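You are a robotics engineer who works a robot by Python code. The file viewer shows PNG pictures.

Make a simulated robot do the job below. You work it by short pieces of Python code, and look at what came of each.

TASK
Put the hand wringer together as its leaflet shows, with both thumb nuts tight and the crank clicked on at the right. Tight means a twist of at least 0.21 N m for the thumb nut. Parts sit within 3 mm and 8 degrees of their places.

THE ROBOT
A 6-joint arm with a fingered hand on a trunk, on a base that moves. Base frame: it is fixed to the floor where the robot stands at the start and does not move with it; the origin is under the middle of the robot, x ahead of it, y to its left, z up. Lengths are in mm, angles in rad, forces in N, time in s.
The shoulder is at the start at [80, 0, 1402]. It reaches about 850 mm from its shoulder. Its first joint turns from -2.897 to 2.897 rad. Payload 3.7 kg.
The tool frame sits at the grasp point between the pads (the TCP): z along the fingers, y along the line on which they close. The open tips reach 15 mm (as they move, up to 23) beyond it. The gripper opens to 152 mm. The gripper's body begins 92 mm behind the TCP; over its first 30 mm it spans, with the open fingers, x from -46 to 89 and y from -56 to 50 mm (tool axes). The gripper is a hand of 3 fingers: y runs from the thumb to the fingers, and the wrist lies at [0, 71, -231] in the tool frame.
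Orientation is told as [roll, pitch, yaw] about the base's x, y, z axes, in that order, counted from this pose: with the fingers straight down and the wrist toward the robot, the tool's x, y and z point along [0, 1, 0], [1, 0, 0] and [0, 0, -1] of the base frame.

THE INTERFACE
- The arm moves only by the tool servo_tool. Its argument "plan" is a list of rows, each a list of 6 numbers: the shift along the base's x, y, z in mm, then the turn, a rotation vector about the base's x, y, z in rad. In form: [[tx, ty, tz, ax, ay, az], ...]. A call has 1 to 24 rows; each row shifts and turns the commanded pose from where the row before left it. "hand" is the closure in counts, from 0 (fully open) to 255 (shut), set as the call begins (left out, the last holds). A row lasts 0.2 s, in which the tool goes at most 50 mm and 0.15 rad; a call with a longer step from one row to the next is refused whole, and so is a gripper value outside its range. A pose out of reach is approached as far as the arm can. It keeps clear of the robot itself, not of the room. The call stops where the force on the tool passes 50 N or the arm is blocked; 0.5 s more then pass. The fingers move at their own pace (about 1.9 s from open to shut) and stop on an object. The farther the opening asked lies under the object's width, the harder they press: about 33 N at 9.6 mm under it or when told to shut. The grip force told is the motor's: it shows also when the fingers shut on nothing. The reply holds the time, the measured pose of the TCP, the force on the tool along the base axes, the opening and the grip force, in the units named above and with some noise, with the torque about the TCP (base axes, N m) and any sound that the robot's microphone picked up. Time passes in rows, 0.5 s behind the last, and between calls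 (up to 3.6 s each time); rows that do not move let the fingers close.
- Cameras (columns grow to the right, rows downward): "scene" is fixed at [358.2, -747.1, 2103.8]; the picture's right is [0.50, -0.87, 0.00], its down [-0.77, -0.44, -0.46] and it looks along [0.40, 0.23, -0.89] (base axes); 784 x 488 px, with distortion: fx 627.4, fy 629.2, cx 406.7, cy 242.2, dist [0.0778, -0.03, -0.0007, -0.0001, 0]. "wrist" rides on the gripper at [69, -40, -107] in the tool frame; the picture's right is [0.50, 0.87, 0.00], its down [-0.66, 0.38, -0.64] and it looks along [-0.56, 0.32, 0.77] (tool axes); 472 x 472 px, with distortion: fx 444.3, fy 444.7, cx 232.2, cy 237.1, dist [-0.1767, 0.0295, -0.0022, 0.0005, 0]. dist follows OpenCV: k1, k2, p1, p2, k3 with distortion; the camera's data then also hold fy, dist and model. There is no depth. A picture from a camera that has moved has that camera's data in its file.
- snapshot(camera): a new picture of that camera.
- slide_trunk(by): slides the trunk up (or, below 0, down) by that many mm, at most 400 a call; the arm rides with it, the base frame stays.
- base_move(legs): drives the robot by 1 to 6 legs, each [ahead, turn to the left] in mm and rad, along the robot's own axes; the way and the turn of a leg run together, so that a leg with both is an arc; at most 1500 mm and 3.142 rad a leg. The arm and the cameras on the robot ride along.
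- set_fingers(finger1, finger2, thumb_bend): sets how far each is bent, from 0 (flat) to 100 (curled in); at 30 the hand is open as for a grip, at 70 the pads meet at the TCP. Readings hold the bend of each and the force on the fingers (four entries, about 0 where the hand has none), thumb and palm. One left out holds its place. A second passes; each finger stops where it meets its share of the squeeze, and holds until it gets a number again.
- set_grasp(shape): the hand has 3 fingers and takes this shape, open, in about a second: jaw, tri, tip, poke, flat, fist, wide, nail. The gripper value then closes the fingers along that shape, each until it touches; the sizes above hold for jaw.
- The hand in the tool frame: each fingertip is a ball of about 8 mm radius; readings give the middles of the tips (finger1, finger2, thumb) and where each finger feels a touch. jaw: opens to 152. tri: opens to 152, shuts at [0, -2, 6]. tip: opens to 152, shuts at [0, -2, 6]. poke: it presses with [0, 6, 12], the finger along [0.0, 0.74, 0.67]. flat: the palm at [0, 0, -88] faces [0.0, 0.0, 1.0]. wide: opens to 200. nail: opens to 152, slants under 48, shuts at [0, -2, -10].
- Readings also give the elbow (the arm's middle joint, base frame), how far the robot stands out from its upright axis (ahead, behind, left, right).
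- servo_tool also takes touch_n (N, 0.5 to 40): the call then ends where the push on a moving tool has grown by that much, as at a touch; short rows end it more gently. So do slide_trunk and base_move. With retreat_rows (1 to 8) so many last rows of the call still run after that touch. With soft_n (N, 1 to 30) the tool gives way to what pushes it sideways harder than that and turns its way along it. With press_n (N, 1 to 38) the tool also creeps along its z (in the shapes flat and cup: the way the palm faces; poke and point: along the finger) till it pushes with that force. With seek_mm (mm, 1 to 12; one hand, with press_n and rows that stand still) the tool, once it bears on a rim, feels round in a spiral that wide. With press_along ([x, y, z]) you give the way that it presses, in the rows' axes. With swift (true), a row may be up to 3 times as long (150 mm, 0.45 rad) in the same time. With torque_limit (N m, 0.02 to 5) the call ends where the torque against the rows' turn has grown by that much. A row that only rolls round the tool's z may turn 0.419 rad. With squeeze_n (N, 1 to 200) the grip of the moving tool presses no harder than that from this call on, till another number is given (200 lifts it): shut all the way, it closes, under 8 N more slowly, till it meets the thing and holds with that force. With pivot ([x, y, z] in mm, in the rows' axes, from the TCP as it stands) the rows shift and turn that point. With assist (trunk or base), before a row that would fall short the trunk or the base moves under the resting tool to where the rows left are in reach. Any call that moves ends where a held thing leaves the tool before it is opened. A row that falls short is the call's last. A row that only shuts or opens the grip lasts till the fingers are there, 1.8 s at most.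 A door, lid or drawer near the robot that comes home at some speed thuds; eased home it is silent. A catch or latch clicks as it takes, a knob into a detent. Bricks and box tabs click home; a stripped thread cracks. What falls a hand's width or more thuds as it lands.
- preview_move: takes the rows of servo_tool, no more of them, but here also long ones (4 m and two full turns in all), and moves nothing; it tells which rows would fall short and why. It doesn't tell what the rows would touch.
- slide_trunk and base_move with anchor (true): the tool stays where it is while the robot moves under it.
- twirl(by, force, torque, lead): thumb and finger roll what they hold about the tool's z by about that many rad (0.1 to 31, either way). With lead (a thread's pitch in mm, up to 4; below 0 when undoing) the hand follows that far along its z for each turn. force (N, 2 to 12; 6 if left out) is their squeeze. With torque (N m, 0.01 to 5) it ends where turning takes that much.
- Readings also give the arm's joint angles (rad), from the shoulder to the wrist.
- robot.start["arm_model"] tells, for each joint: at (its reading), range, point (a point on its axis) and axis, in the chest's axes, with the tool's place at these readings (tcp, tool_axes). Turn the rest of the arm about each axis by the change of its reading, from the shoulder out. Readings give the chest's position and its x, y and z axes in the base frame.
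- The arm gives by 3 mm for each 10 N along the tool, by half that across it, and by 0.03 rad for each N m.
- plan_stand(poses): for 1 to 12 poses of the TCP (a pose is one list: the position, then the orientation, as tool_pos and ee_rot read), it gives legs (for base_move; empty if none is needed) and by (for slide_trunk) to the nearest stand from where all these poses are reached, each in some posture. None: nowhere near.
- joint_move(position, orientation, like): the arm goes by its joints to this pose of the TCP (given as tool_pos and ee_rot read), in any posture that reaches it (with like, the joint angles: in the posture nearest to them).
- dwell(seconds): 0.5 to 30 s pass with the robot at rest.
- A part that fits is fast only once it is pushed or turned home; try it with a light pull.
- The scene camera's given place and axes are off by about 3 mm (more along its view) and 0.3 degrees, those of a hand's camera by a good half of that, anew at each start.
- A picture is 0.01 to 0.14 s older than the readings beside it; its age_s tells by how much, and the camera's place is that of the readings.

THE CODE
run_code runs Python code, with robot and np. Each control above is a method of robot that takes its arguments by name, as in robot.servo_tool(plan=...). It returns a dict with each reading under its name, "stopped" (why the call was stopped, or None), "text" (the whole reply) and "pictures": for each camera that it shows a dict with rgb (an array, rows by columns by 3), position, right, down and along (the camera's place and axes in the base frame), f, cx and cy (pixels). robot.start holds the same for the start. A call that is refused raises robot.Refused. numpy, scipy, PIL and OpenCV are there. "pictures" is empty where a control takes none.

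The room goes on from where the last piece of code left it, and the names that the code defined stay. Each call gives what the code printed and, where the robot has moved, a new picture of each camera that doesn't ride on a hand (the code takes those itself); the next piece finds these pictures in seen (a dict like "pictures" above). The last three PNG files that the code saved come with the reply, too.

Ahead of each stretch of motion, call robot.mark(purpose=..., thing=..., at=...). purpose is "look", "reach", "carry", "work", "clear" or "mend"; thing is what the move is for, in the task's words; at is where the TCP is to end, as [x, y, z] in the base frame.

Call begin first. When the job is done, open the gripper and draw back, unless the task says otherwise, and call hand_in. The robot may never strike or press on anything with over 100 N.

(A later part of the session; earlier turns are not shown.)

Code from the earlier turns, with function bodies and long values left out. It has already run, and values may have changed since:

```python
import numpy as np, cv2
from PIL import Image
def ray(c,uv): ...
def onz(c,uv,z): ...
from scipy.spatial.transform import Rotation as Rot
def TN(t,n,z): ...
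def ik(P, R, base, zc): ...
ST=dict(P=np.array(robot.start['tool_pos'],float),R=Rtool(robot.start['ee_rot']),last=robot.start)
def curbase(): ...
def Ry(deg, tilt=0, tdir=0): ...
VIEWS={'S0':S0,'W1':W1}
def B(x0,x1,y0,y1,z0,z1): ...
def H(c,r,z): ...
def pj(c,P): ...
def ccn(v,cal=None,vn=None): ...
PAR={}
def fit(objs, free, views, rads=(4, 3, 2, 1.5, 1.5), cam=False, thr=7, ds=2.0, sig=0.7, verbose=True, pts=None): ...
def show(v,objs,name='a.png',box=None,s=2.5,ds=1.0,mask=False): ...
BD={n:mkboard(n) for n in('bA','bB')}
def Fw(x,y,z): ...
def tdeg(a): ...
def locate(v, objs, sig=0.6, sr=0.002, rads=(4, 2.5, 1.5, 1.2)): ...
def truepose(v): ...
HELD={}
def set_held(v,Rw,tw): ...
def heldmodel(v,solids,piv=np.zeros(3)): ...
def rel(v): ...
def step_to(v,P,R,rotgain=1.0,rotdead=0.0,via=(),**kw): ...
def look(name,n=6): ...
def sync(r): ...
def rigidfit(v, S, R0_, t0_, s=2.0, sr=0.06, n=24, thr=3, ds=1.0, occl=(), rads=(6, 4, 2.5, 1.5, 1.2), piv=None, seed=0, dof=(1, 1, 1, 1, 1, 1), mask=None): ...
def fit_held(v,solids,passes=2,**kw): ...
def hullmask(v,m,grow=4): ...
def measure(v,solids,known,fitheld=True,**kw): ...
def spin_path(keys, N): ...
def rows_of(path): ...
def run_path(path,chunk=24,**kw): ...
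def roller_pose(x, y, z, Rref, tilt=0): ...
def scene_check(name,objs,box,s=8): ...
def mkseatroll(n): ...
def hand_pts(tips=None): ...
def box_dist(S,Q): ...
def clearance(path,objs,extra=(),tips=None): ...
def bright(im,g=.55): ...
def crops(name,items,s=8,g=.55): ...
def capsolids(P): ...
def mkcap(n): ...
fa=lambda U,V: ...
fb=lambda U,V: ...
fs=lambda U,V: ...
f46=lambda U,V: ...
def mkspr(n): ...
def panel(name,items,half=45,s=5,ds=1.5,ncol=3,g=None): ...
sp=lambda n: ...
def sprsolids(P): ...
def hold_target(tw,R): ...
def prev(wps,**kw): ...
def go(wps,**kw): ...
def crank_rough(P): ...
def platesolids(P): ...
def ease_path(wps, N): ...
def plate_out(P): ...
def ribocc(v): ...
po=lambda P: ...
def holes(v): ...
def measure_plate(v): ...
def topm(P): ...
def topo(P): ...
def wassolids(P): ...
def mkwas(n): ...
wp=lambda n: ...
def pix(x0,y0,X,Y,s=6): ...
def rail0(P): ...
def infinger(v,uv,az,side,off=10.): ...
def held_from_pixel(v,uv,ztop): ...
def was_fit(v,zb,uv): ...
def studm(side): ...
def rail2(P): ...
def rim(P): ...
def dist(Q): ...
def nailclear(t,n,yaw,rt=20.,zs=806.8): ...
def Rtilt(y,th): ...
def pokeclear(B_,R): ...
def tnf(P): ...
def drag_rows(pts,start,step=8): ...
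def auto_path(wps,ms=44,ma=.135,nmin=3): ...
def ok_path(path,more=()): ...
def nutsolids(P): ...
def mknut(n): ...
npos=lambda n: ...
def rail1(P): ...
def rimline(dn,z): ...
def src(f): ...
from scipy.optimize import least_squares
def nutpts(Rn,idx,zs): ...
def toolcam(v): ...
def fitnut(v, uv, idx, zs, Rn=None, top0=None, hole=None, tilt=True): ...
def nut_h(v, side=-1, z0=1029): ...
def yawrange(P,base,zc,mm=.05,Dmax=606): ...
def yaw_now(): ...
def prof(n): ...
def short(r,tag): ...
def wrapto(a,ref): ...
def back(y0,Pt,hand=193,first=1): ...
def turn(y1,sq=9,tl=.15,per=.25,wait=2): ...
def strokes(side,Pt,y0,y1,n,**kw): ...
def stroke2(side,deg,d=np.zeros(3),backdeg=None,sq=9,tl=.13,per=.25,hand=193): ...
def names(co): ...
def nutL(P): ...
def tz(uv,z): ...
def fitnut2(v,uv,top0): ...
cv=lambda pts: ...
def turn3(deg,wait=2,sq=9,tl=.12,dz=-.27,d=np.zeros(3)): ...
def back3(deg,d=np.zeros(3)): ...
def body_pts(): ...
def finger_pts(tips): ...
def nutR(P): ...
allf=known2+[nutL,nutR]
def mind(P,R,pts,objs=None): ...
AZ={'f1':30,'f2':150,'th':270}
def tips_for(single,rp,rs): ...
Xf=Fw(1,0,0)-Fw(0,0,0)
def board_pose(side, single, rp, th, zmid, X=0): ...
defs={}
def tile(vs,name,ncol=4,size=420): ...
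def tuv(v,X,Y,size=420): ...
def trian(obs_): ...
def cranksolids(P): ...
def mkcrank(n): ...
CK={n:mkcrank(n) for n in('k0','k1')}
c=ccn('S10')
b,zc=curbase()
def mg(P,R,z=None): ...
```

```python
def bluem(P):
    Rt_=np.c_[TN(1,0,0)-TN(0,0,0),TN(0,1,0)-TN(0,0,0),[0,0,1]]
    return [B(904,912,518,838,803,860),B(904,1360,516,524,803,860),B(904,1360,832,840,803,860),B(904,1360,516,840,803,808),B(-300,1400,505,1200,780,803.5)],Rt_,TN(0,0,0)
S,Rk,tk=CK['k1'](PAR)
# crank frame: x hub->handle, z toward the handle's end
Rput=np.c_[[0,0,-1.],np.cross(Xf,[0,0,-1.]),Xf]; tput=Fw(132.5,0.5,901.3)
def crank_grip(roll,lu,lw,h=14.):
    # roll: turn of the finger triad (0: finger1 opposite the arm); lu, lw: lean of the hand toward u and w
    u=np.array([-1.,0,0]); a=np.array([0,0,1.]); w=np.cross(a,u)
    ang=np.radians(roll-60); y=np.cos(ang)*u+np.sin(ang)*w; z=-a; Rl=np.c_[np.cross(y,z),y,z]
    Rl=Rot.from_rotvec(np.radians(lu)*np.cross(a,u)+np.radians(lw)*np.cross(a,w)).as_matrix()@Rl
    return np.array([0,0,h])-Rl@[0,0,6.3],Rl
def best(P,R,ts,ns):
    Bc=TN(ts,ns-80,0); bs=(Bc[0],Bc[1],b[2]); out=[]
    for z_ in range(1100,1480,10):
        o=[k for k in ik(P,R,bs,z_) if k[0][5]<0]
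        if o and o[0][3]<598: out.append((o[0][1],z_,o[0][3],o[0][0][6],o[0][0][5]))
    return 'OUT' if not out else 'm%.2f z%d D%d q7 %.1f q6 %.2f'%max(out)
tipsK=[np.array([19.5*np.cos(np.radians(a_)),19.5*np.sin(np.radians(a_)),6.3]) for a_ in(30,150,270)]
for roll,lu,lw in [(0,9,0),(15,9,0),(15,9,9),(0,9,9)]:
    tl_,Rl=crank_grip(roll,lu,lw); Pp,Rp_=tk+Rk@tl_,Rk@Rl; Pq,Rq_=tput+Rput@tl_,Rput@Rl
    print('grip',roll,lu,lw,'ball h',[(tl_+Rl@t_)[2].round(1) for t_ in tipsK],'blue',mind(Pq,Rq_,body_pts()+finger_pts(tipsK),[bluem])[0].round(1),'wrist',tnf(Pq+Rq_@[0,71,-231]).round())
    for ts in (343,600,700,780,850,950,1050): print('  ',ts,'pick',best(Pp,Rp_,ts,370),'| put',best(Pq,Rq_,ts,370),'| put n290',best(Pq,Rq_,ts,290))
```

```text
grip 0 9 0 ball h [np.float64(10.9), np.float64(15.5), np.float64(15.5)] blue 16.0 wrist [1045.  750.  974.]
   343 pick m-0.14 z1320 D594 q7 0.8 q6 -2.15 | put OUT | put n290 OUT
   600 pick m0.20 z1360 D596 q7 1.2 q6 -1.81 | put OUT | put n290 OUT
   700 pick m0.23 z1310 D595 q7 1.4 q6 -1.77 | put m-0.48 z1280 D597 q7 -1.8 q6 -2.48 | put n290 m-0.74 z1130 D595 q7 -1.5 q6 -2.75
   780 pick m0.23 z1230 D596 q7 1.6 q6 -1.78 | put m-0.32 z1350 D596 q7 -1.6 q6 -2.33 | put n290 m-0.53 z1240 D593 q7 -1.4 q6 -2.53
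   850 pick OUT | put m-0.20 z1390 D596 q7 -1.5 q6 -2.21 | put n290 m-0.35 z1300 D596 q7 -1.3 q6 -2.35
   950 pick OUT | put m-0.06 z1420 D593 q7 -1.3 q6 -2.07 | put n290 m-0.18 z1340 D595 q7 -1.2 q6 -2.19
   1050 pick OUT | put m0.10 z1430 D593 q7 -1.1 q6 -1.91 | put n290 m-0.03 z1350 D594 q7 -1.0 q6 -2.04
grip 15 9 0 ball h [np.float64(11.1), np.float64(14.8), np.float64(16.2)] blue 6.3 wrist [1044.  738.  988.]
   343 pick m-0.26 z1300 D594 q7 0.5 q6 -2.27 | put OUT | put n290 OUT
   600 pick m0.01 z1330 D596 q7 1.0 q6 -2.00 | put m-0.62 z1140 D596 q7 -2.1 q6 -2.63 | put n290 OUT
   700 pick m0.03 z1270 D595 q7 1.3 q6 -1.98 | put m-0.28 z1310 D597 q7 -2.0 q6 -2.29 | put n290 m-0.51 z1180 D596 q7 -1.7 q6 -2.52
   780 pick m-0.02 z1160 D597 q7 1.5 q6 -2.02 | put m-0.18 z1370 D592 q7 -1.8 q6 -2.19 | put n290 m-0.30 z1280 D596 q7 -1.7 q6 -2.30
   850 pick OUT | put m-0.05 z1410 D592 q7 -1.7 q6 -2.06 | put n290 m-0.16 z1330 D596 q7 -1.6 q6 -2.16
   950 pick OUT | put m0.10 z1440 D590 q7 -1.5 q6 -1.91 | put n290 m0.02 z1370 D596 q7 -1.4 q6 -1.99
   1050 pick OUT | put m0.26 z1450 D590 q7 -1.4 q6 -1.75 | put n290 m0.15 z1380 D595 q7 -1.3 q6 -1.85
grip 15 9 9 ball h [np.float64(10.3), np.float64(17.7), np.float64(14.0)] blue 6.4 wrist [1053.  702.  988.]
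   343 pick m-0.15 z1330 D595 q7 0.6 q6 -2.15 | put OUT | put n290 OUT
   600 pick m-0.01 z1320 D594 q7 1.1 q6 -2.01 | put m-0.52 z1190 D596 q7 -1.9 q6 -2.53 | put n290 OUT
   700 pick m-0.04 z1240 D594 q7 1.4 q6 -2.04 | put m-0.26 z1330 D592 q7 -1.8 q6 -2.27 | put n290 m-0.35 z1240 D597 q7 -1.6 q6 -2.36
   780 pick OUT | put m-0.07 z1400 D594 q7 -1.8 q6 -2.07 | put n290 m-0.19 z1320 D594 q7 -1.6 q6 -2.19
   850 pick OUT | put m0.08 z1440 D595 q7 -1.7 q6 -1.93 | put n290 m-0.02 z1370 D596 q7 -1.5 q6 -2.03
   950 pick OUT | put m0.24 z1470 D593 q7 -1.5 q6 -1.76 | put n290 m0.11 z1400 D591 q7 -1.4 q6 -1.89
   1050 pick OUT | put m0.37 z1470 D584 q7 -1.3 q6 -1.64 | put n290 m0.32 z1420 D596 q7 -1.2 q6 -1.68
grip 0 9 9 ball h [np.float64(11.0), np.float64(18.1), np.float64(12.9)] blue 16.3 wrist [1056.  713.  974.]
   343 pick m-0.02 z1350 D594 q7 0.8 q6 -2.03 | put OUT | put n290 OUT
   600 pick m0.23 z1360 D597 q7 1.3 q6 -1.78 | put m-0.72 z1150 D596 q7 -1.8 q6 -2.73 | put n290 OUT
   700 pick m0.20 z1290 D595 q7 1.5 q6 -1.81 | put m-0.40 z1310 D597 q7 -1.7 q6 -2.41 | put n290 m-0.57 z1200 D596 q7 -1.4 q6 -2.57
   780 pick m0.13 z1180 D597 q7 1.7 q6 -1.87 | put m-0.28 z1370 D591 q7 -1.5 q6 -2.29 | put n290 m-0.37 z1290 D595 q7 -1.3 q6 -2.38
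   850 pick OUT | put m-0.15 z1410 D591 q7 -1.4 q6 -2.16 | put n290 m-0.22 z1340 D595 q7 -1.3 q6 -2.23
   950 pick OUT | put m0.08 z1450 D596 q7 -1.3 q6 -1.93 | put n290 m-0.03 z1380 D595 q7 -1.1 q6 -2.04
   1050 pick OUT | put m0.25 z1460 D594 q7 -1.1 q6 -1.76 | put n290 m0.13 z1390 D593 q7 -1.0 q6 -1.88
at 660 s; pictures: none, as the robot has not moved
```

```python
for roll,lu,lw,spin in [(120,12,0,0),(132,12,0,0),(120,12,6,0),(120,12,0,25),(-120,0,0,-70)]:
    tl_,Rl=crank_grip(roll,lu,lw); Pp,Rp_=tk+Rk@tl_,Rk@Rl
    Rs=Rot.from_rotvec(np.radians(spin)*Xf).as_matrix()@Rput; Pq,Rq_=tput+Rs@tl_,Rs@Rl
    print('grip',roll,lu,lw,spin,'ball h',[float((tl_+Rl@t_)[2].round(1)) for t_ in tipsK],'blue',mind(Pq,Rq_,body_pts()+finger_pts(tipsK),[bluem]),'wrist',tnf(Pq+Rq_@[0,71,-231]).round(),'cam',tnf(Pq+Rq_@[69,-40,-107]).round())
    for ts in (343,450,600,700,780,850,950): print('  ',ts,'pick',best(Pp,Rp_,ts,360),'| put',best(Pq,Rq_,ts,370),'| put n290',best(Pq,Rq_,ts,290))
```

```text
grip 120 12 0 0 ball h [16.0, 9.9, 16.0] blue (np.float64(16.481765424465493), array([  69.,  -40., -107.])) wrist [1054.  627.  985.] cam [950. 679. 847.]
   343 pick m0.16 z1340 D593 q7 -1.3 q6 -1.84 | put OUT | put n290 OUT
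   450 pick m0.05 z1340 D594 q7 -1.2 q6 -1.96 | put OUT | put n290 OUT
   600 pick m-0.23 z1260 D594 q7 -1.0 q6 -2.23 | put m-0.03 z1220 D571 q7 -3.0 q6 -2.03 | put n290 m0.07 z1150 D588 q7 -2.9 q6 -1.94
   700 pick OUT | put m0.10 z1390 D595 q7 2.9 q6 -1.67 | put n290 m0.17 z1240 D550 q7 -2.8 q6 -1.84
   780 pick OUT | put m0.18 z1450 D597 q7 2.8 q6 -1.49 | put n290 m0.25 z1270 D519 q7 -2.7 q6 -1.74
   850 pick OUT | put m0.26 z1300 D454 q7 -2.7 q6 -1.75 | put n290 m0.35 z1270 D486 q7 -2.6 q6 -1.65
   950 pick OUT | put m0.48 z1290 D412 q7 -2.5 q6 -1.53 | put n290 m0.53 z1270 D453 q7 -2.5 q6 -1.48
grip 132 12 0 0 ball h [16.7, 10.0, 15.3] blue (np.float64(11.237506134143683), array([ 42.09888052,  24.3058    , -59.5       ])) wrist [1057.  621.  972.] cam [948. 695. 849.]
   343 pick m0.35 z1370 D595 q7 -1.5 q6 -1.66 | put OUT | put n290 OUT
   450 pick m0.23 z1370 D597 q7 -1.3 q6 -1.78 | put OUT | put n290 OUT
   600 pick m-0.07 z1290 D595 q7 -1.1 q6 -2.08 | put m0.07 z1260 D595 q7 2.9 q6 -1.93 | put n290 m0.05 z1110 D580 q7 -2.9 q6 -1.96
   700 pick m-0.36 z1140 D597 q7 -1.1 q6 -2.36 | put m0.27 z1380 D597 q7 2.7 q6 -1.72 | put n290 m0.15 z1190 D533 q7 -2.8 q6 -1.86
   780 pick OUT | put m0.29 z1430 D591 q7 2.7 q6 -1.58 | put n290 m0.24 z1210 D493 q7 -2.7 q6 -1.77
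   850 pick OUT | put m0.38 z1470 D595 q7 2.6 q6 -1.42 | put n290 m0.35 z1220 D462 q7 -2.7 q6 -1.66
   950 pick OUT | put m0.46 z1230 D375 q7 -2.5 q6 -1.55 | put n290 m0.52 z1210 D421 q7 -2.5 q6 -1.49
grip 120 12 6 0 ball h [14.3, 10.0, 17.8] blue (np.float64(16.8002854700203), array([  69.,  -40., -107.])) wrist [1048.  602.  985.] cam [951. 666. 847.]
   343 pick m0.15 z1340 D593 q7 -1.3 q6 -1.85 | put OUT | put n290 OUT
   450 pick m0.00 z1330 D593 q7 -1.1 q6 -2.01 | put OUT | put n290 OUT
   600 pick m-0.27 z1240 D596 q7 -1.0 q6 -2.28 | put m0.02 z1230 D561 q7 -2.9 q6 -1.98 | put n290 m0.12 z1170 D577 q7 -2.8 q6 -1.89
   700 pick OUT | put m0.12 z1410 D597 q7 2.9 q6 -1.59 | put n290 m0.21 z1250 D538 q7 -2.8 q6 -1.78
   780 pick OUT | put m0.20 z1300 D475 q7 -2.8 q6 -1.80 | put n290 m0.32 z1270 D501 q7 -2.7 q6 -1.69
   850 pick OUT | put m0.32 z1300 D439 q7 -2.7 q6 -1.69 | put n290 m0.41 z1270 D467 q7 -2.6 q6 -1.59
   950 pick OUT | put m0.54 z1280 D388 q7 -2.5 q6 -1.47 | put n290 m0.60 z1270 D434 q7 -2.4 q6 -1.40
grip 120 12 0 25 ball h [16.0, 9.9, 16.0] blue (np.float64(3.5779057379126016), array([ 41.43931557,  23.925     , -68.        ])) wrist [1056.  597.  952.] cam [948. 702. 852.]
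   343 pick m0.16 z1340 D593 q7 -1.3 q6 -1.84 | put OUT | put n290 OUT
   450 pick m0.05 z1340 D594 q7 -1.2 q6 -1.96 | put OUT | put n290 OUT
   600 pick m-0.23 z1260 D594 q7 -1.0 q6 -2.23 | put m0.09 z1260 D596 q7 2.8 q6 -1.92 | put n290 m0.02 z1100 D570 q7 -3.0 q6 -1.89
   700 pick OUT | put m0.25 z1370 D595 q7 2.6 q6 -1.76 | put n290 m0.28 z1320 D597 q7 2.7 q6 -1.65
   780 pick OUT | put m0.40 z1430 D597 q7 2.5 q6 -1.61 | put n290 m0.37 z1380 D595 q7 2.6 q6 -1.51
   850 pick OUT | put m0.53 z1460 D594 q7 2.4 q6 -1.48 | put n290 m0.47 z1420 D597 q7 2.5 q6 -1.37
   950 pick OUT | put m0.52 z1470 D576 q7 2.5 q6 -1.24 | put n290 m0.54 z1450 D595 q7 2.5 q6 -1.16
grip -120 0 0 -70 ball h [14.0, 14.0, 14.0] blue (np.float64(-13.66), array([ 38.09559149,  21.9945    , -81.2       ])) wrist [1066.  623.  877.] cam [930. 738. 850.]
   343 pick m0.49 z1470 D563 q7 2.5 q6 -0.71 | put OUT | put n290 OUT
   450 pick m0.06 z1470 D550 q7 2.9 q6 -0.67 | put OUT | put n290 OUT
   600 pick m0.30 z1470 D566 q7 -2.7 q6 -0.65 | put m-0.05 z1120 D583 q7 3.0 q6 -2.06 | put n290 OUT
   700 pick m0.65 z1460 D591 q7 -2.3 q6 -0.64 | put m0.06 z1100 D498 q7 -2.9 q6 -1.85 | put n290 m0.15 z1190 D585 q7 2.8 q6 -1.86
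   780 pick m0.72 z1390 D585 q7 -2.3 q6 -0.88 | put m0.14 z1260 D541 q7 2.8 q6 -1.87 | put n290 m0.26 z1250 D576 q7 2.7 q6 -1.75
   850 pick m0.71 z1310 D587 q7 -2.3 q6 -1.05 | put m0.26 z1290 D530 q7 2.7 q6 -1.74 | put n290 m0.37 z1290 D573 q7 2.6 q6 -1.64
   950 pick OUT | put m0.49 z1340 D540 q7 2.5 q6 -1.52 | put n290 m0.56 z1330 D574 q7 2.4 q6 -1.45
at 660 s; pictures: none, as the robot has not moved
```

```python
PAR.update(ohr=4.2)
fit([(BD['bB'],None)],dict(bBx=3,bBy=3,bBa=.03),['W152','W154','W155','W156','W157'],rads=(6,4,2.5,1.5)) 
S,Rb_,tb_=BD['bB'](PAR); print(tnf(tb_),tdeg(PAR['bBa']),tnf(BD['bA'](PAR)[2]),tdeg(PAR['bAa']))
def board_grasp(n,single,rp,delta,dx,gap=4.,dz=-.3):
    # hand over board n; pair on the side away from 'single'; returns pose and the board's pose in the hand once shut
    S,Rb_,tb_=BD[n](PAR); az=tdeg(PAR[n+'a'])+90      # table azimuth of the board's far side
    yaw=az if single=='th' else az-60                   # thumb in front, or finger1 at the back
    o=np.array([np.cos(np.radians(AZ[single])),np.sin(np.radians(AZ[single])),0]); R=Ry(yaw); ow=R@o
    R=Rot.from_rotvec(np.radians(delta)*np.cross([0,0,1.],ow)).as_matrix()@R      # lean toward the single finger's side
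    c=o*(21+7+gap-rp/2)+[0,0,6.3]
    return tb_+[0,0,-PAR['ot']/2+dz]+Rb_[:,0]*dx-R@c,R
Pg,Rg=board_grasp('bB','th',68,2.5,4)
tipsB=tips_for('th',68,33.5)
print(tnf(Pg),[tnf(Pg+Rg@t_).round(1) for t_ in tipsB],mg(Pg,Rg))
for nm,o_ in(('rail2',[rail2]),('rail1',[rail1]),('A',[BD['bA']]),('B',[BD['bB']])): print(nm,mind(Pg,Rg,finger_pts(tipsB),o_))
sync(ST['last']); Pa=ST['P'].copy(); Ra_=ST['R'].copy()
Rh=Rot.from_rotvec(np.radians(9)*(TN(1,0,0)-TN(0,0,0))).as_matrix()@Rg; Ph=Pg+[0,0,30]
print(mg(Ph,Rh))
wps=[(Pa+[0,0,27],Ra_),(TN(720,683,1050),Ry(-190)),(TN(510,668,1046),Ry(-168)),(TN(310,655,965),Ry(-108)),(TN(205,646,898),Ry(-48,8,0)),(Ph,Rh)]
path=[(Pa,Ra_)]+auto_path(wps,ms=47,ma=.145); print(len(path))
def ok_long(path):
    k=int(np.ceil(len(path)/23)); pp=path[k-1::k]+path[-1:]
    t=robot.preview_move(plan=rows_of(pp))['text']
    if not t.startswith('every'): print(t)
    return t.startswith('every')
print(ok_long(path+[(Pg,Rg)])); print([mg(*p)[:5] for p in path])
clearance(path,allf+[CK['k1'],BD['bA'],BD['bB']],tips=np.array([[23,13,-10],[-23,13,-10],[0,-26.5,-10]]))
```

```text
n 317 median|r| 0.44 bBx=668.4(0.0) bBy=35.3(0.0) bBa=-1.3297(0.0006)
[167.3 648.1 826.8] -93.68881574282412 [159.8 732.6 826.8] -93.24750474838841
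[171.2 645.5 829. ] [array([114.6, 683.5, 824.2]), array([232.2, 675.9, 824.2]), array([169. , 612.4, 821.2])] m0.11 D564 q2 0.32 q6 -1.89 q7 0.53
rail2 (np.float64(5.145747065770488), array([-58.88972746,  34.        ,   6.3       ]))
rail1 (np.float64(23.715753826429975), array([66.89180219, 38.62      , -6.438     ]))
A (np.float64(18.2773808739055), array([66.89180219, 38.62      , -6.438     ]))
B (np.float64(1.5891339705245056), array([-58.88972746,  34.        ,   6.3       ]))
m0.06 D514 q2 0.17 q6 -1.95 q7 0.62
36
True
['m0.56', 'm0.54', 'm0.52', 'm0.52', 'm0.51', 'm0.44', 'm0.39', 'm0.35', 'm0.33', 'm0.30', 'm0.29', 'm0.28', 'm0.27', 'm0.27', 'm0.27', 'm0.28', 'm0.29', 'm0.29', 'm0.29', 'm0.28', 'm0.27', 'm0.26', 'm0.26', 'm0.25', 'm0.23', 'm0.22', 'm0.20', 'm0.18', 'm0.15', 'm0.13', 'm0.11', 'm0.09', 'm0.07', 'm0.06', 'm0.06', 'm0.06']
clear 2(9) 3(9) 15(9) 21(5) 28(9) 25(5) 25(5) 25(5) 25(6) 34(6) 35(6) 44(6) 53(6) 68(6) 85(6) 99(7) 115(7) 134(7) 146(6) 148(13) 138(13) 130(13) 121(9) 112(9) 103(9) 94(13) 86(13) 77(13) 69(13) 61(13) 53(13) 45(13) 38(13) 33(13) 30(13) 28(13)
at 660 s; pictures: scene
```

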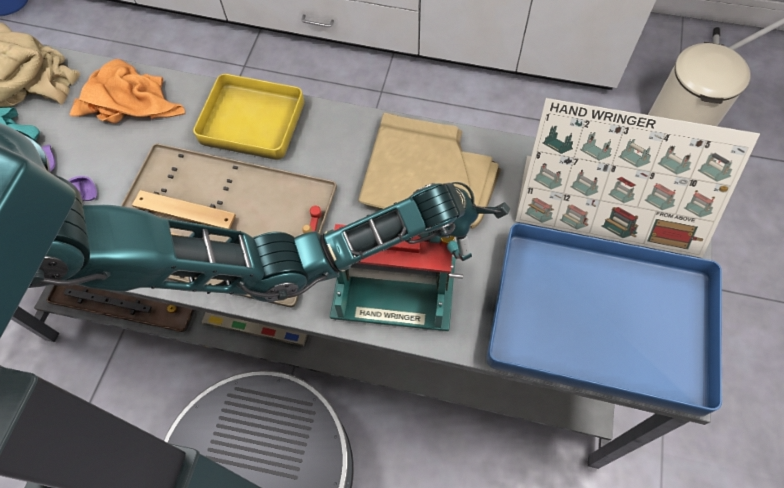

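```python
robot.mark(purpose='reach',thing='wooden board',at=Pg.tolist())
r=run_path(path[:19],hand=193,squeeze_n=12)
if not r['stopped']:
    r=run_path(path[19:],hand=54)
    print(r['fingertips'],r['bend'])
    r=robot.set_fingers(finger1=38.4,finger2=38.4,thumb_bend=56); ST['last']=r; print(r['text'])
    look('W168')
    P_,R_=locate('W168',[BD['bA'],BD['bB'],rail2]); print(tnf(P_),tnf(Ph))
    show('W168',[BD['bA'],BD['bB'],rail2],'a.png',s=2)
```

```text
row 24 err [ 1.  -0.2 -0.1] F [-0.7, -0.3, -0.1] fingers [0.0, 0.0, 0.0, 0.1, 0.0, 0.0] None
  row 24 err [ 1.3  1.3 -1.1] F [-0.4, 0.9, 0.6] fingers [0.0, 0.1, 0.0, 0.1, 0.1, 0.0] None
[[58.8, 33.6, 5.7], [-59.1, 33.7, 5.9], [0.3, -67.3, 6.5]] [39.0, 38.0, 39.0]
clock: 670.3
tool_pos: [667.5, 32.6, 858.1]
ee_rot: [0.006, -0.205, 0.225]
ft_force: [-0.2, -0.5, -0.4]
mean force: [0.08, -0.03, -0.1]
ft_torque: [0.01, 0.05, 0.05]
finger_gap: 75.5
gripper_force: 0.0
shape: fingers
bend: [39.0, 38.0, 56.0]
finger forces: [0.0, 0.0, 0.0, 0.0, 0.1, 0.0]
fingertips: [[58.8, 33.6, 5.7], [-59.1, 33.7, 5.9], [0.6, -34.9, 5.9]]
joint angles: [-0.508, 0.175, 0.0, 1.356, 0.291, -1.934, 0.637]
elbow: [511.3, -154.7, 1144.5]
trunk travel left (down, up): [-834.0, 6.0]
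robot x, y, heading: [368.6, -244.6, 0.305]
stands out: [450.0, 268.0, 304.0, 304.0]
chest position: [369.6, -246.1, 1472.9]
chest axes: [[0.953, 0.3029, 0.0], [-0.3029, 0.953, 0.0], [0.0, 0.0, 1.0]]
locate W168 526 0.19 [ 0.3658 -0.2893 -1.0232  0.0023 -0.0004 -0.0009]
[170.8 647.1 856.9] [171.2 645.5 859. ]
at 670 s; pictures: scene, a.png
```

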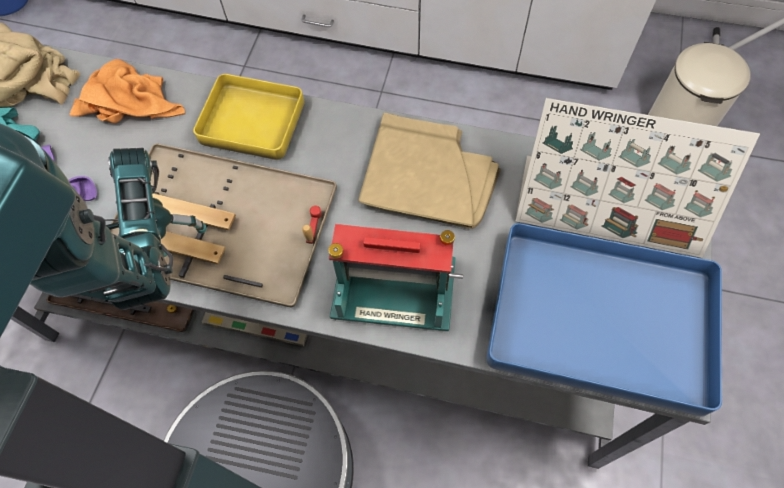

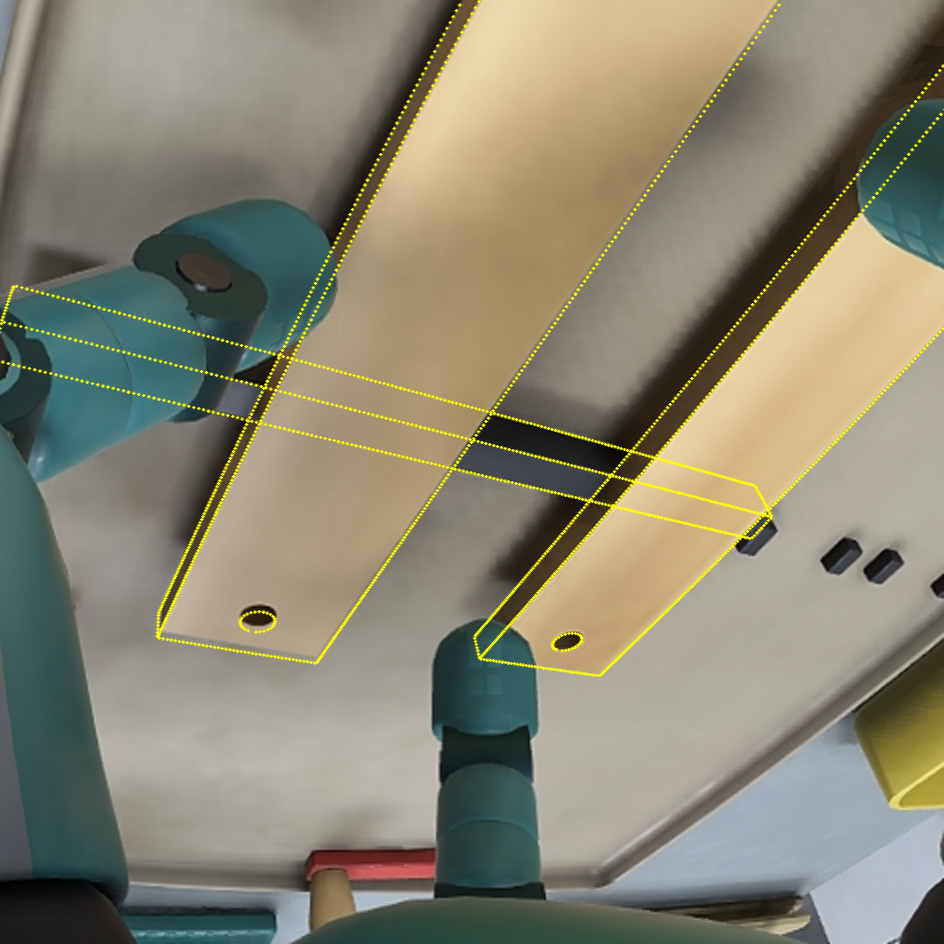

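```python
fit([(BD['bB'],None)],dict(bBx=3,bBy=3,bBa=.01),['W168'],rads=(4,2.5,1.5),ds=1.)
P_,R_=locate('W168',[BD['bA'],BD['bB'],rail2]); print(tnf(P_), tnf(BD['bB'](PAR)[2]),tdeg(PAR['bBa']))
Pg,Rg=board_grasp('bB','th',68,2.5,5.5,gap=4.5)
print(mind(Pg,Rg,finger_pts(ST['last']['fingertips']),[rail2]),mind(Pg,Rg,finger_pts(ST['last']['fingertips']),[BD['bB']]))
Rm_=Rot.from_rotvec(np.radians(2.5)*(TN(1,0,0)-TN(0,0,0))).as_matrix()@Rg
r=step_to('W168',Pg+[0,0,.5],Rg,via=[(Pg+[0,0,15],Rm_)],step=8,astep=.06)
look('W169')
P_,R_=locate('W169',[BD['bA'],BD['bB'],rail2]); print(tnf(P_),tnf(Pg),[tnf(P_+R_@np.array(t_)).round(1) for t_ in r['fingertips']])
show('W169',[BD['bA'],BD['bB'],rail2],'a.png',s=2)
```

```text
n 387 median|r| 0.21 bBx=667.7(0.0) bBy=38.0(0.1) bBa=-1.3300(0.0004)
locate W168 566 0.18 [ 0.2986 -0.1965 -0.9384  0.0022 -0.0003 -0.0011]
[170.7 647.  857. ] [164.6 648.2 826.8] -93.7042900948594
(np.float64(4.364923037695236), array([-59.1,  33.7,   5.9])) (np.float64(1.6628671602636533), array([58.8, 33.6,  5.7]))
stopped: None | clock=671.7 tool_pos=[666.1, 33.2, 830.5] ee_rot=[0.001, -0.041, 0.24] ft_force=[0.4, -0.4, 0.2] ft_torque=[0.02, -0.03, 0.02] finger_gap=75.7 gripper_force=0.0 bend=[39.0, 38.0, 56.0] finger forces=[0.0, 0.1, 0.0, 0.0, 0.1, 0.0] fingertips=[[58.8, 33.6, 5.7], [-59.1, 33.7, 5.9], [0.6, -34.9, 5.9]] joint angles=[-0.459, 0.33, 0.0, 0.995, 0.33, -1.895, 0.539]
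    joints allow a turn about the tool's z of : [2.443, -3.665]
    chest [369.5, -246.0, 1472.9] elbow [550.8, -124.0, 1161.3] base [368.6, -244.6, 0.305]
    meas-cmd [-1.2  1.   1. ] [ 0.     0.003 -0.001]
locate W169 598 0.21 [ 0.8186 -0.7963 -1.4742  0.0006 -0.0014  0.0002]
[170.1 646.5 829.8] [169.9 646.1 829. ] [array([113.6, 684. , 825.6]), array([231.3, 676.5, 825.3]), array([167.2, 612. , 822.5])]
at 672 s; pictures: scene, a.png
```

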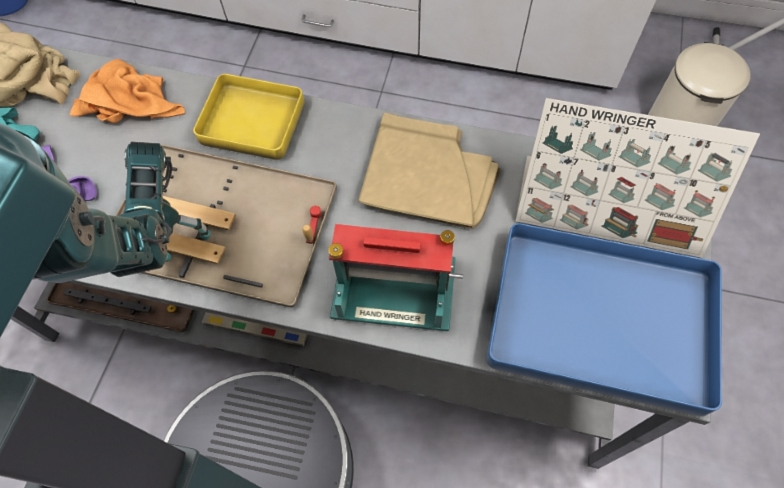

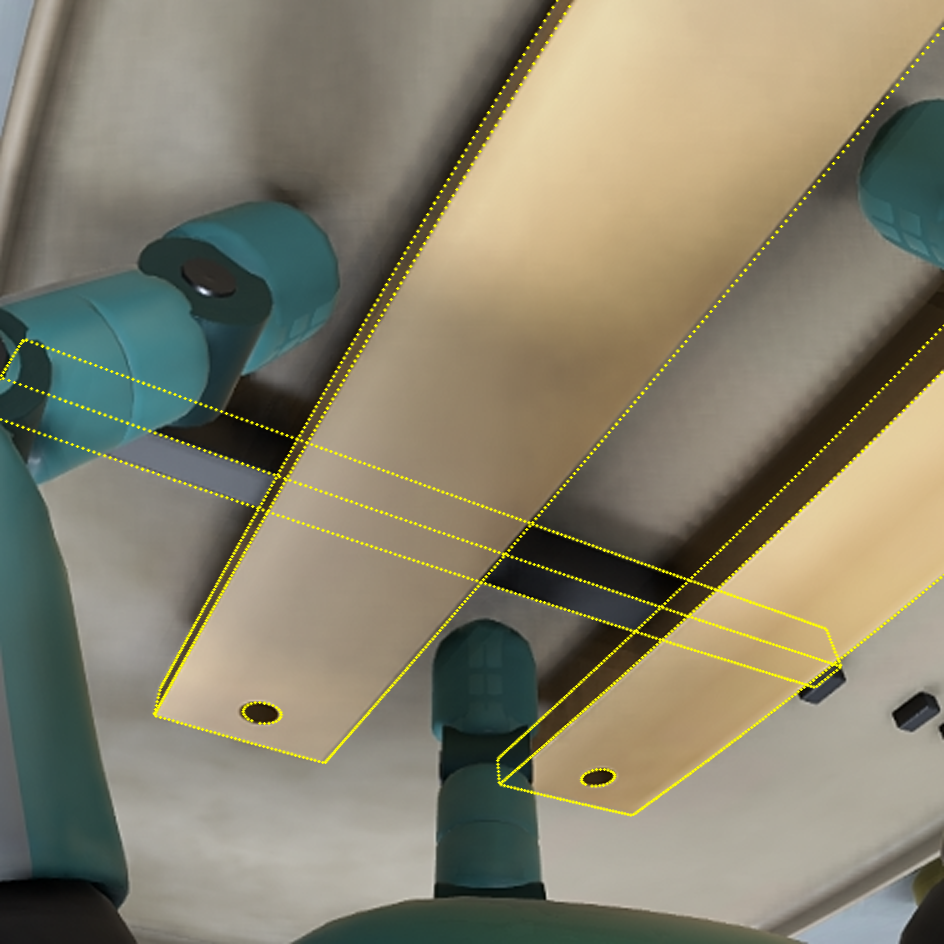

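```python
dn=TN(0,-1.5,0)-TN(0,0,0)
r=robot.servo_tool(plan=[[dn[0],dn[1],-2.2,0,0,0]]); sync(r); print(r['tool_pos'],r['finger forces'])
r=robot.set_fingers(thumb_bend=70); sync(r); print(r['text'])
look('W170')
P_,R_=locate('W170',[BD['bA'],rail2]); print(tnf(P_),[tnf(P_+R_@np.array(t_)).round(1) for t_ in r['fingertips']])
show('W170',[BD['bA'],BD['bB'],rail2],'a.png',s=2)
```

```text
[666.3, 31.6, 828.6] [0.1, 0.1, 0.1, 0.0, 0.1, 0.1]
clock: 673.5
tool_pos: [666.3, 31.7, 828.5]
ee_rot: [0.001, -0.041, 0.24]
ft_force: [0.6, -0.6, 0.2]
mean force: [-0.05, -0.07, -0.23]
ft_torque: [0.02, 0.0, 0.0]
finger_gap: 66.8
gripper_force: 4.4
shape: fingers
bend: [38.0, 38.0, 67.0]
finger forces: [2.0, 2.1, 0.1, 0.0, 4.3, 0.1]
fingertips: [[60.3, 35.1, 5.0], [-60.4, 34.8, 5.6], [-0.1, -20.6, 9.8]]
touch: [[59.8, 28.3, 6.8], [-59.8, 27.6, 5.7], [0.2, -14.7, 10.7]]
joint angles: [-0.457, 0.325, 0.0, 0.995, 0.33, -1.892, 0.536]
elbow: [547.8, -125.5, 1161.2]
trunk travel left (down, up): [-834.0, 6.0]
robot x, y, heading: [368.6, -244.6, 0.305]
stands out: [487.0, 268.0, 304.0, 304.0]
chest position: [369.6, -246.0, 1472.8]
chest axes: [[0.953, 0.3029, 0.0], [-0.3029, 0.953, -0.0001], [0.0, 0.0001, 1.0]]
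locate W170 342 0.12 [-1.0568  0.4002  0.1236  0.002   0.0001 -0.0018]
[170.3 644.2 828.9] [array([112.5, 683.4, 825.5]), array([232.9, 675.1, 824.5]), array([169. , 624.1, 818.2])]
at 673 s; pictures: scene, a.png
```

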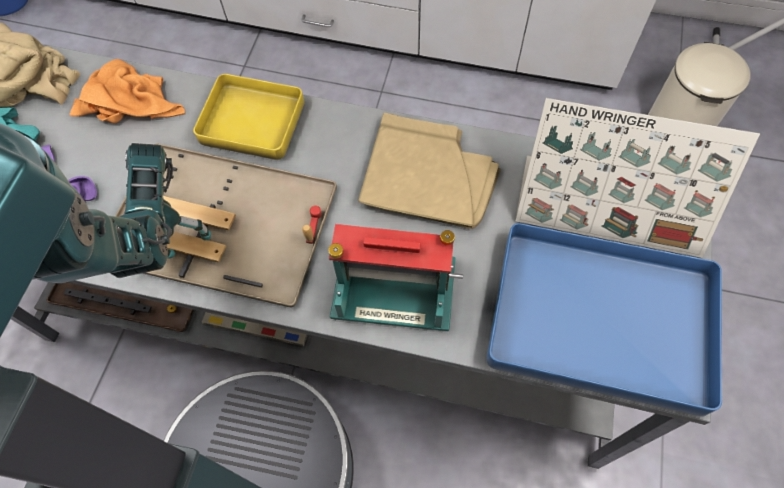

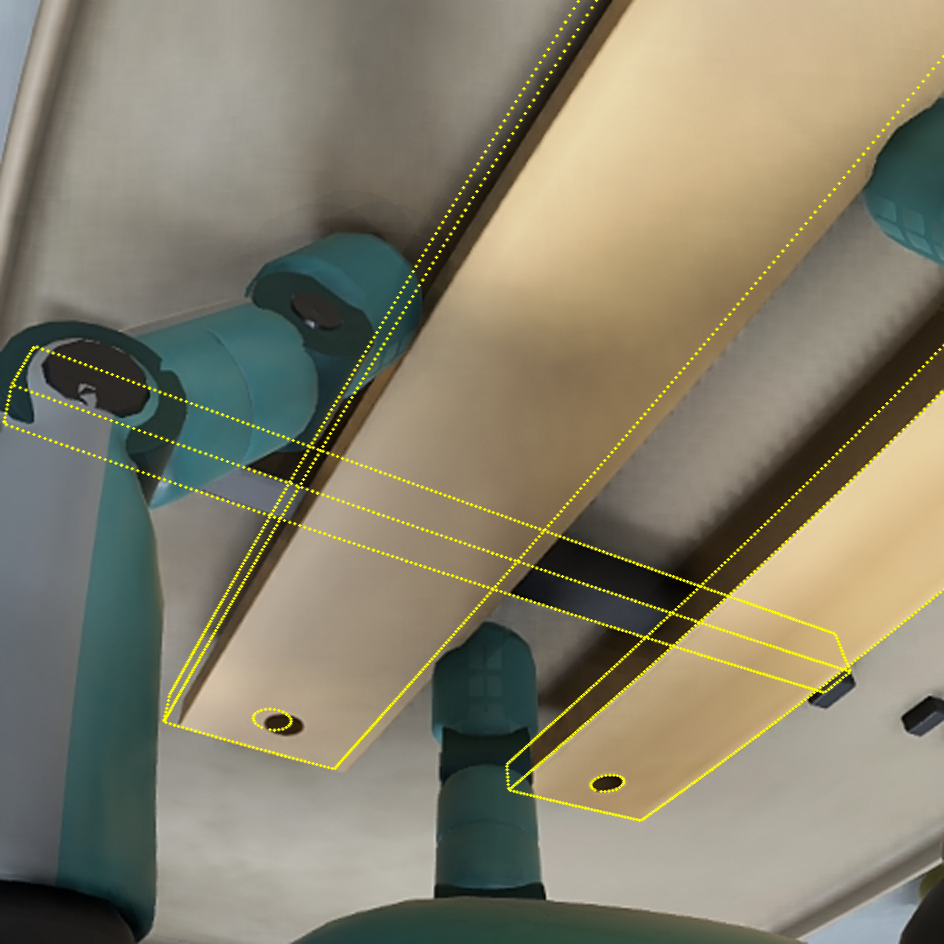

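```python
def bsol(P): return [B(-P['ol'],P['ol'],-P['ow'],P['ow'],-P['ot'],0)]+[H((s*P['ohx'],0),P['ohr'],0) for s in(-1,1)]
fit([(BD['bB'],None)],dict(bBx=4,bBy=2,bBa=.02),['W170'],rads=(10,6,4,2.5,1.5),ds=1.)
S,Rb_,tb_=BD['bB'](PAR); set_held('W170',Rb_,tb_); print(HELD)
robot.mark(purpose='carry',thing='wooden board',at=Fw(0,70,903).tolist())
ax=TN(1,0,0)-TN(0,0,0)
r=robot.servo_tool(plan=[[0,0,3,0,0,0],[0,0,6,*(ax*.02)],[0,0,8,*(ax*.04)]]); sync(r); print(r['text'])
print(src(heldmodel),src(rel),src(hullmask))
m,_=measure('W171',bsol,[BD['bA'],rail2],s=2.,sr=.04)
show('W171',[BD['bA'],m,rail2],'a.png',s=2)
```

```text
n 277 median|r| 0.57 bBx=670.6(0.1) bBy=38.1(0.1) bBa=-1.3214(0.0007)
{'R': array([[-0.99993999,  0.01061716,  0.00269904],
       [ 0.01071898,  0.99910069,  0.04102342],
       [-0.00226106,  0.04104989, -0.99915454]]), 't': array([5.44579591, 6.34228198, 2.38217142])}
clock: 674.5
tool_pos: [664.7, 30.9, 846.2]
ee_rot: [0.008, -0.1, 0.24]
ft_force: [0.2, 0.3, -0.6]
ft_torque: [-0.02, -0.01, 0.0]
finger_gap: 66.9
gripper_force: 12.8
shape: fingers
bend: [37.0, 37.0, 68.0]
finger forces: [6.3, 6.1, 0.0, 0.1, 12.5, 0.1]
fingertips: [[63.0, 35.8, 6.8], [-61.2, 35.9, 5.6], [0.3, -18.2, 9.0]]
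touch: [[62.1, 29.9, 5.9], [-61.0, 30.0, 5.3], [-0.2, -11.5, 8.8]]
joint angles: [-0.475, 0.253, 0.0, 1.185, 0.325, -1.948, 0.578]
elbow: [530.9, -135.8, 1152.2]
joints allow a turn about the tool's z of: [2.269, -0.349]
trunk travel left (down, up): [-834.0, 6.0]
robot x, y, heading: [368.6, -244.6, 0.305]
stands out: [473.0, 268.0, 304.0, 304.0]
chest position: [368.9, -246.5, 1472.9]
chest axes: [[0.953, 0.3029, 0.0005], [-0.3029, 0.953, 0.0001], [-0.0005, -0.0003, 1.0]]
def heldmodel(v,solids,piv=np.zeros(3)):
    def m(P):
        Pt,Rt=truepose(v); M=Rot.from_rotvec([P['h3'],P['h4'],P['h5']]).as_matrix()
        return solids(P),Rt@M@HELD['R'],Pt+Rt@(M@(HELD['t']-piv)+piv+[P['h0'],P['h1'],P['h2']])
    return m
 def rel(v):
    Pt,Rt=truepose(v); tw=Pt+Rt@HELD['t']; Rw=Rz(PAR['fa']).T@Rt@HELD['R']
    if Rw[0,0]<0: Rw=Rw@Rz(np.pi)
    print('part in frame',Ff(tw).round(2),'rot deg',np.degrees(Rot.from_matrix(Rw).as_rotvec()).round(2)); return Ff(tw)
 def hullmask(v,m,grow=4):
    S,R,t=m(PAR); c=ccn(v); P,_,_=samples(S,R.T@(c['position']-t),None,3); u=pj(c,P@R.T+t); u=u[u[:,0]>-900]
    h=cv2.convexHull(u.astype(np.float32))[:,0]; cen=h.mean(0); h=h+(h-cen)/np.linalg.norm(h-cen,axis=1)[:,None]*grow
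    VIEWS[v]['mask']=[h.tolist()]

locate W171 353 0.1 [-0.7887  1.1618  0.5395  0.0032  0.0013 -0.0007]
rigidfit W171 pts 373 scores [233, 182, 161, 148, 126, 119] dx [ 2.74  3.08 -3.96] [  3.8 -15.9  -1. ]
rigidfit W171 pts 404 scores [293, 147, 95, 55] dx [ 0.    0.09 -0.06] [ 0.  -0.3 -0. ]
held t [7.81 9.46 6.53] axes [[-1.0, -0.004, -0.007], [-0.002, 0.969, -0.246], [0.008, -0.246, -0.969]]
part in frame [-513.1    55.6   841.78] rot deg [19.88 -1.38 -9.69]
at 675 s; pictures: scene, a.png
```

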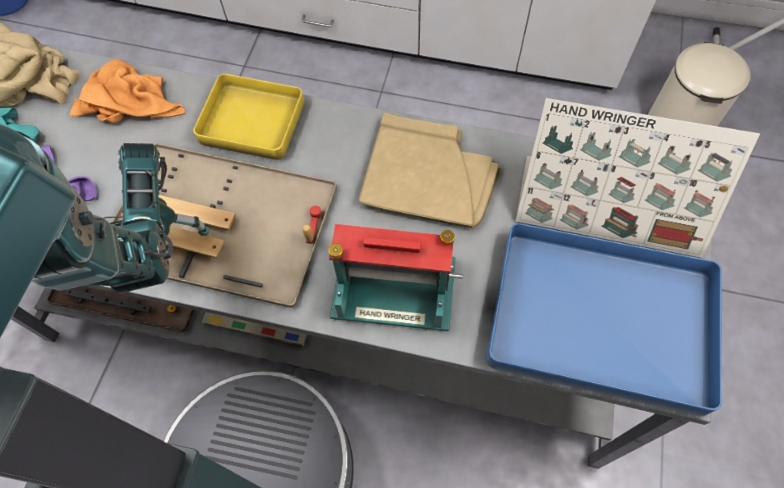

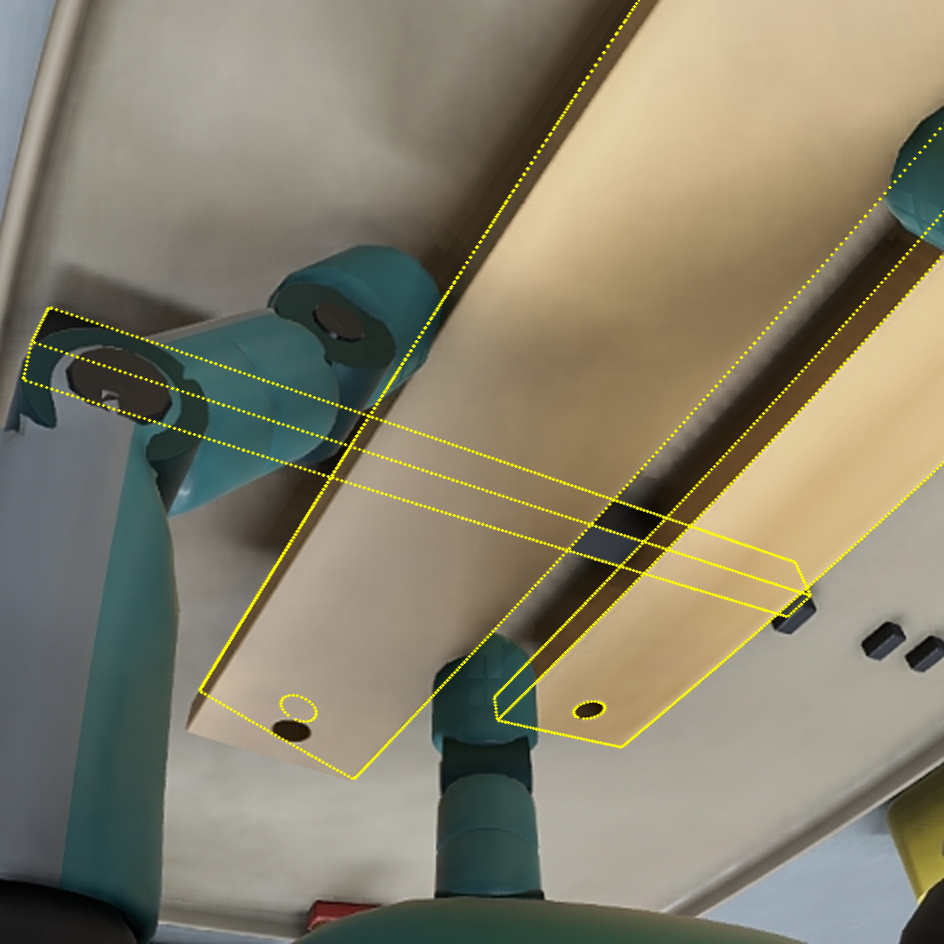

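```python
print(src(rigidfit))
Image.fromarray(cv2.resize(bright(VIEWS['W171']['rgb'])[300:410,80:240],None,fx=8,fy=8,interpolation=cv2.INTER_CUBIC)).save('a.png')
```

```text
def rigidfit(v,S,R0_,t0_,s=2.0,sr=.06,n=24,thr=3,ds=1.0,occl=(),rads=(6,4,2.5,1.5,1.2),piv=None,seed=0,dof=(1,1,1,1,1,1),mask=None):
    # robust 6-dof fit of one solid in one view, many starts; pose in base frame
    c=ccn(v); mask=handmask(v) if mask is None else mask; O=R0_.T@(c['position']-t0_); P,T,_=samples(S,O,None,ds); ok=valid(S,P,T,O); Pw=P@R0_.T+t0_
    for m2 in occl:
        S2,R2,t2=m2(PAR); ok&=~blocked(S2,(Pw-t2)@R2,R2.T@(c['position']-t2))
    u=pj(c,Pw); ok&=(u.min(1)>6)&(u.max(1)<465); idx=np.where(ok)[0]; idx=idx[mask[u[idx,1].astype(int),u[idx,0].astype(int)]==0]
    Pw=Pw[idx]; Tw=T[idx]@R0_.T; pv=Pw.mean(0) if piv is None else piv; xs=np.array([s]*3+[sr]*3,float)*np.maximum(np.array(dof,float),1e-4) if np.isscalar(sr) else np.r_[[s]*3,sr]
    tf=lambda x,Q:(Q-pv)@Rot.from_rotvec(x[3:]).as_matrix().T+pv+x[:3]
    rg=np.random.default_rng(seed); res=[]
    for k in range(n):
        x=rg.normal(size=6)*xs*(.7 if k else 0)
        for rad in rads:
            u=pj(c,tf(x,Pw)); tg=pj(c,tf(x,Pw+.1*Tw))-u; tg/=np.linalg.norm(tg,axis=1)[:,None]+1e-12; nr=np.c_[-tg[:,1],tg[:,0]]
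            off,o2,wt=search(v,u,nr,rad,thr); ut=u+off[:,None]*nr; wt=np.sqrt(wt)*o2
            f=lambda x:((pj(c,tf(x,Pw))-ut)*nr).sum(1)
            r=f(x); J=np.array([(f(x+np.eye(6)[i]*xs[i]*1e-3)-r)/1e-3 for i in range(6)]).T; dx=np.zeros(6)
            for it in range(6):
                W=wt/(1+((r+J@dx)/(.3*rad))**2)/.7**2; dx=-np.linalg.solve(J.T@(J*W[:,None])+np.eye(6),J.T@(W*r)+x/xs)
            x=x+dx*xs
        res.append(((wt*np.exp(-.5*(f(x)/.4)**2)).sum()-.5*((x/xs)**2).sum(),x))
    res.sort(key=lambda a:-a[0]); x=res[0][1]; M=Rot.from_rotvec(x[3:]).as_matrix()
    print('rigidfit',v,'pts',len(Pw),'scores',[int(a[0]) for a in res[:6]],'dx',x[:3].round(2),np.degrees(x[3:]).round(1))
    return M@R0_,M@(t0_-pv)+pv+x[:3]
at 675 s; pictures: a.png
```

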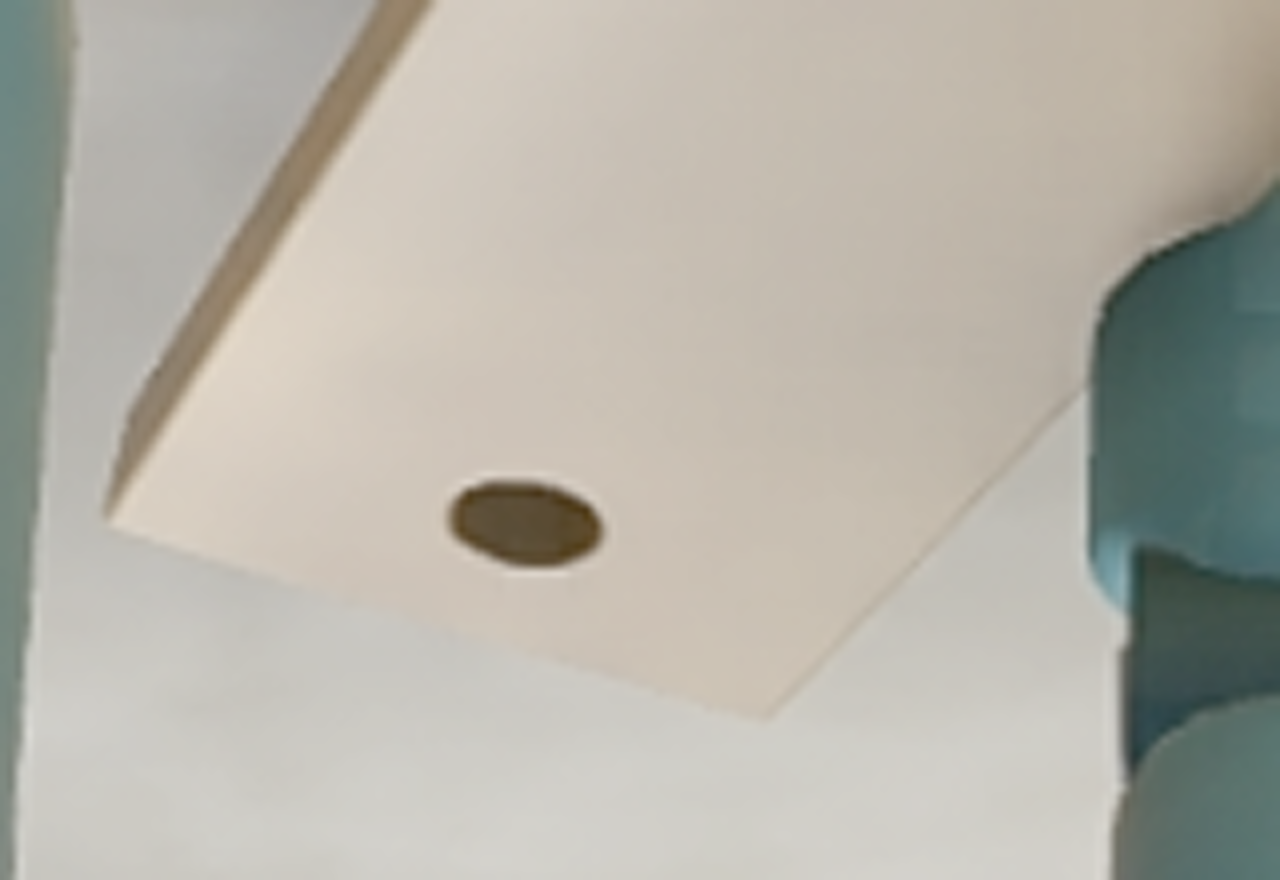

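```python
def pnp_held(v,pts,lines,R_0,t_0,s=4.,sr=.08):
    # pts: [(model point, uv)], lines: [((A,B) model points, uv)]; pose in the hand
    Pt,Rt=truepose(v); c=ccn(v)
    def pose(x): return Rot.from_rotvec(x[3:]).as_matrix()@R_0,t_0+x[:3]
    def f(x):
        Rl,tl2=pose(x); W=lambda Q:Pt+(np.atleast_2d(Q)@Rl.T+tl2)@Rt.T; out=[]
        for Q,uv in pts: out+=list((pj(c,W(Q))[0]-uv)/.4)
        for (A,Bb),uv in lines:
            d=ray(c,[uv])[0]; A_,B_w=W(A)[0],W(Bb)[0]; n_=np.cross(A_-c['position'],B_w-c['position']); out.append(444*(n_@d)/np.linalg.norm(n_)/np.linalg.norm(d)/.5)
        return np.r_[out,x[:3]/s,x[3:]/sr]
    so=least_squares(f,np.zeros(6)); HELD['R'],HELD['t']=pose(so.x); print('pnp cost',round(so.cost,1),'t',HELD['t'].round(2),'axes',HELD['R'].T.round(3).tolist())
L_,W_,T_=PAR['ol'],PAR['ow'],PAR['ot']
R_0=np.diag([-1,1,-1.]); t_0=np.array([5.4,8.5,2.5])
pts=[([L_,-W_,0],pix(80,300,107,524,8)),([L_,W_,0],pix(80,300,768,719,8)),([105.2,0,0],pix(80,300,526,524,8)),([L_,-W_,-T_],pix(80,300,130,412,8))]
lines=[(([-L_,-W_,0],[L_,-W_,0]),(328.5,2)),(([-L_,-W_,0],[L_,-W_,0]),(226,148)),(([-L_,W_,0],[L_,W_,0]),(440,98)),(([-L_,W_,0],[L_,W_,0]),(320,232))]
pnp_held('W171',pts,lines,R_0,t_0)
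m=fit_held('W171',bsol,n=4,s=.8,sr=.015,rads=(2.5,1.5,1.2))
show('W171',[m],'a.png',s=2)
```

```text
pnp cost 28.9 t [3.34 9.61 2.77] axes [[-1.0, -0.001, -0.0], [-0.001, 1.0, 0.013], [0.0, 0.013, -1.0]]
rigidfit W171 pts 136 scores [95, 95, 95, 24] dx [0.2  0.06 0.15] [-0. -0.  0.]
rigidfit W171 pts 136 scores [95, 95, 95, 24] dx [-0.01 -0.03  0.02] [-0. -0. -0.]
held t [3.33 9.81 2.64] axes [[-1.0, -0.0, -0.001], [-0.0, 1.0, 0.013], [0.001, 0.013, -1.0]]
at 675 s; pictures: a.png
```

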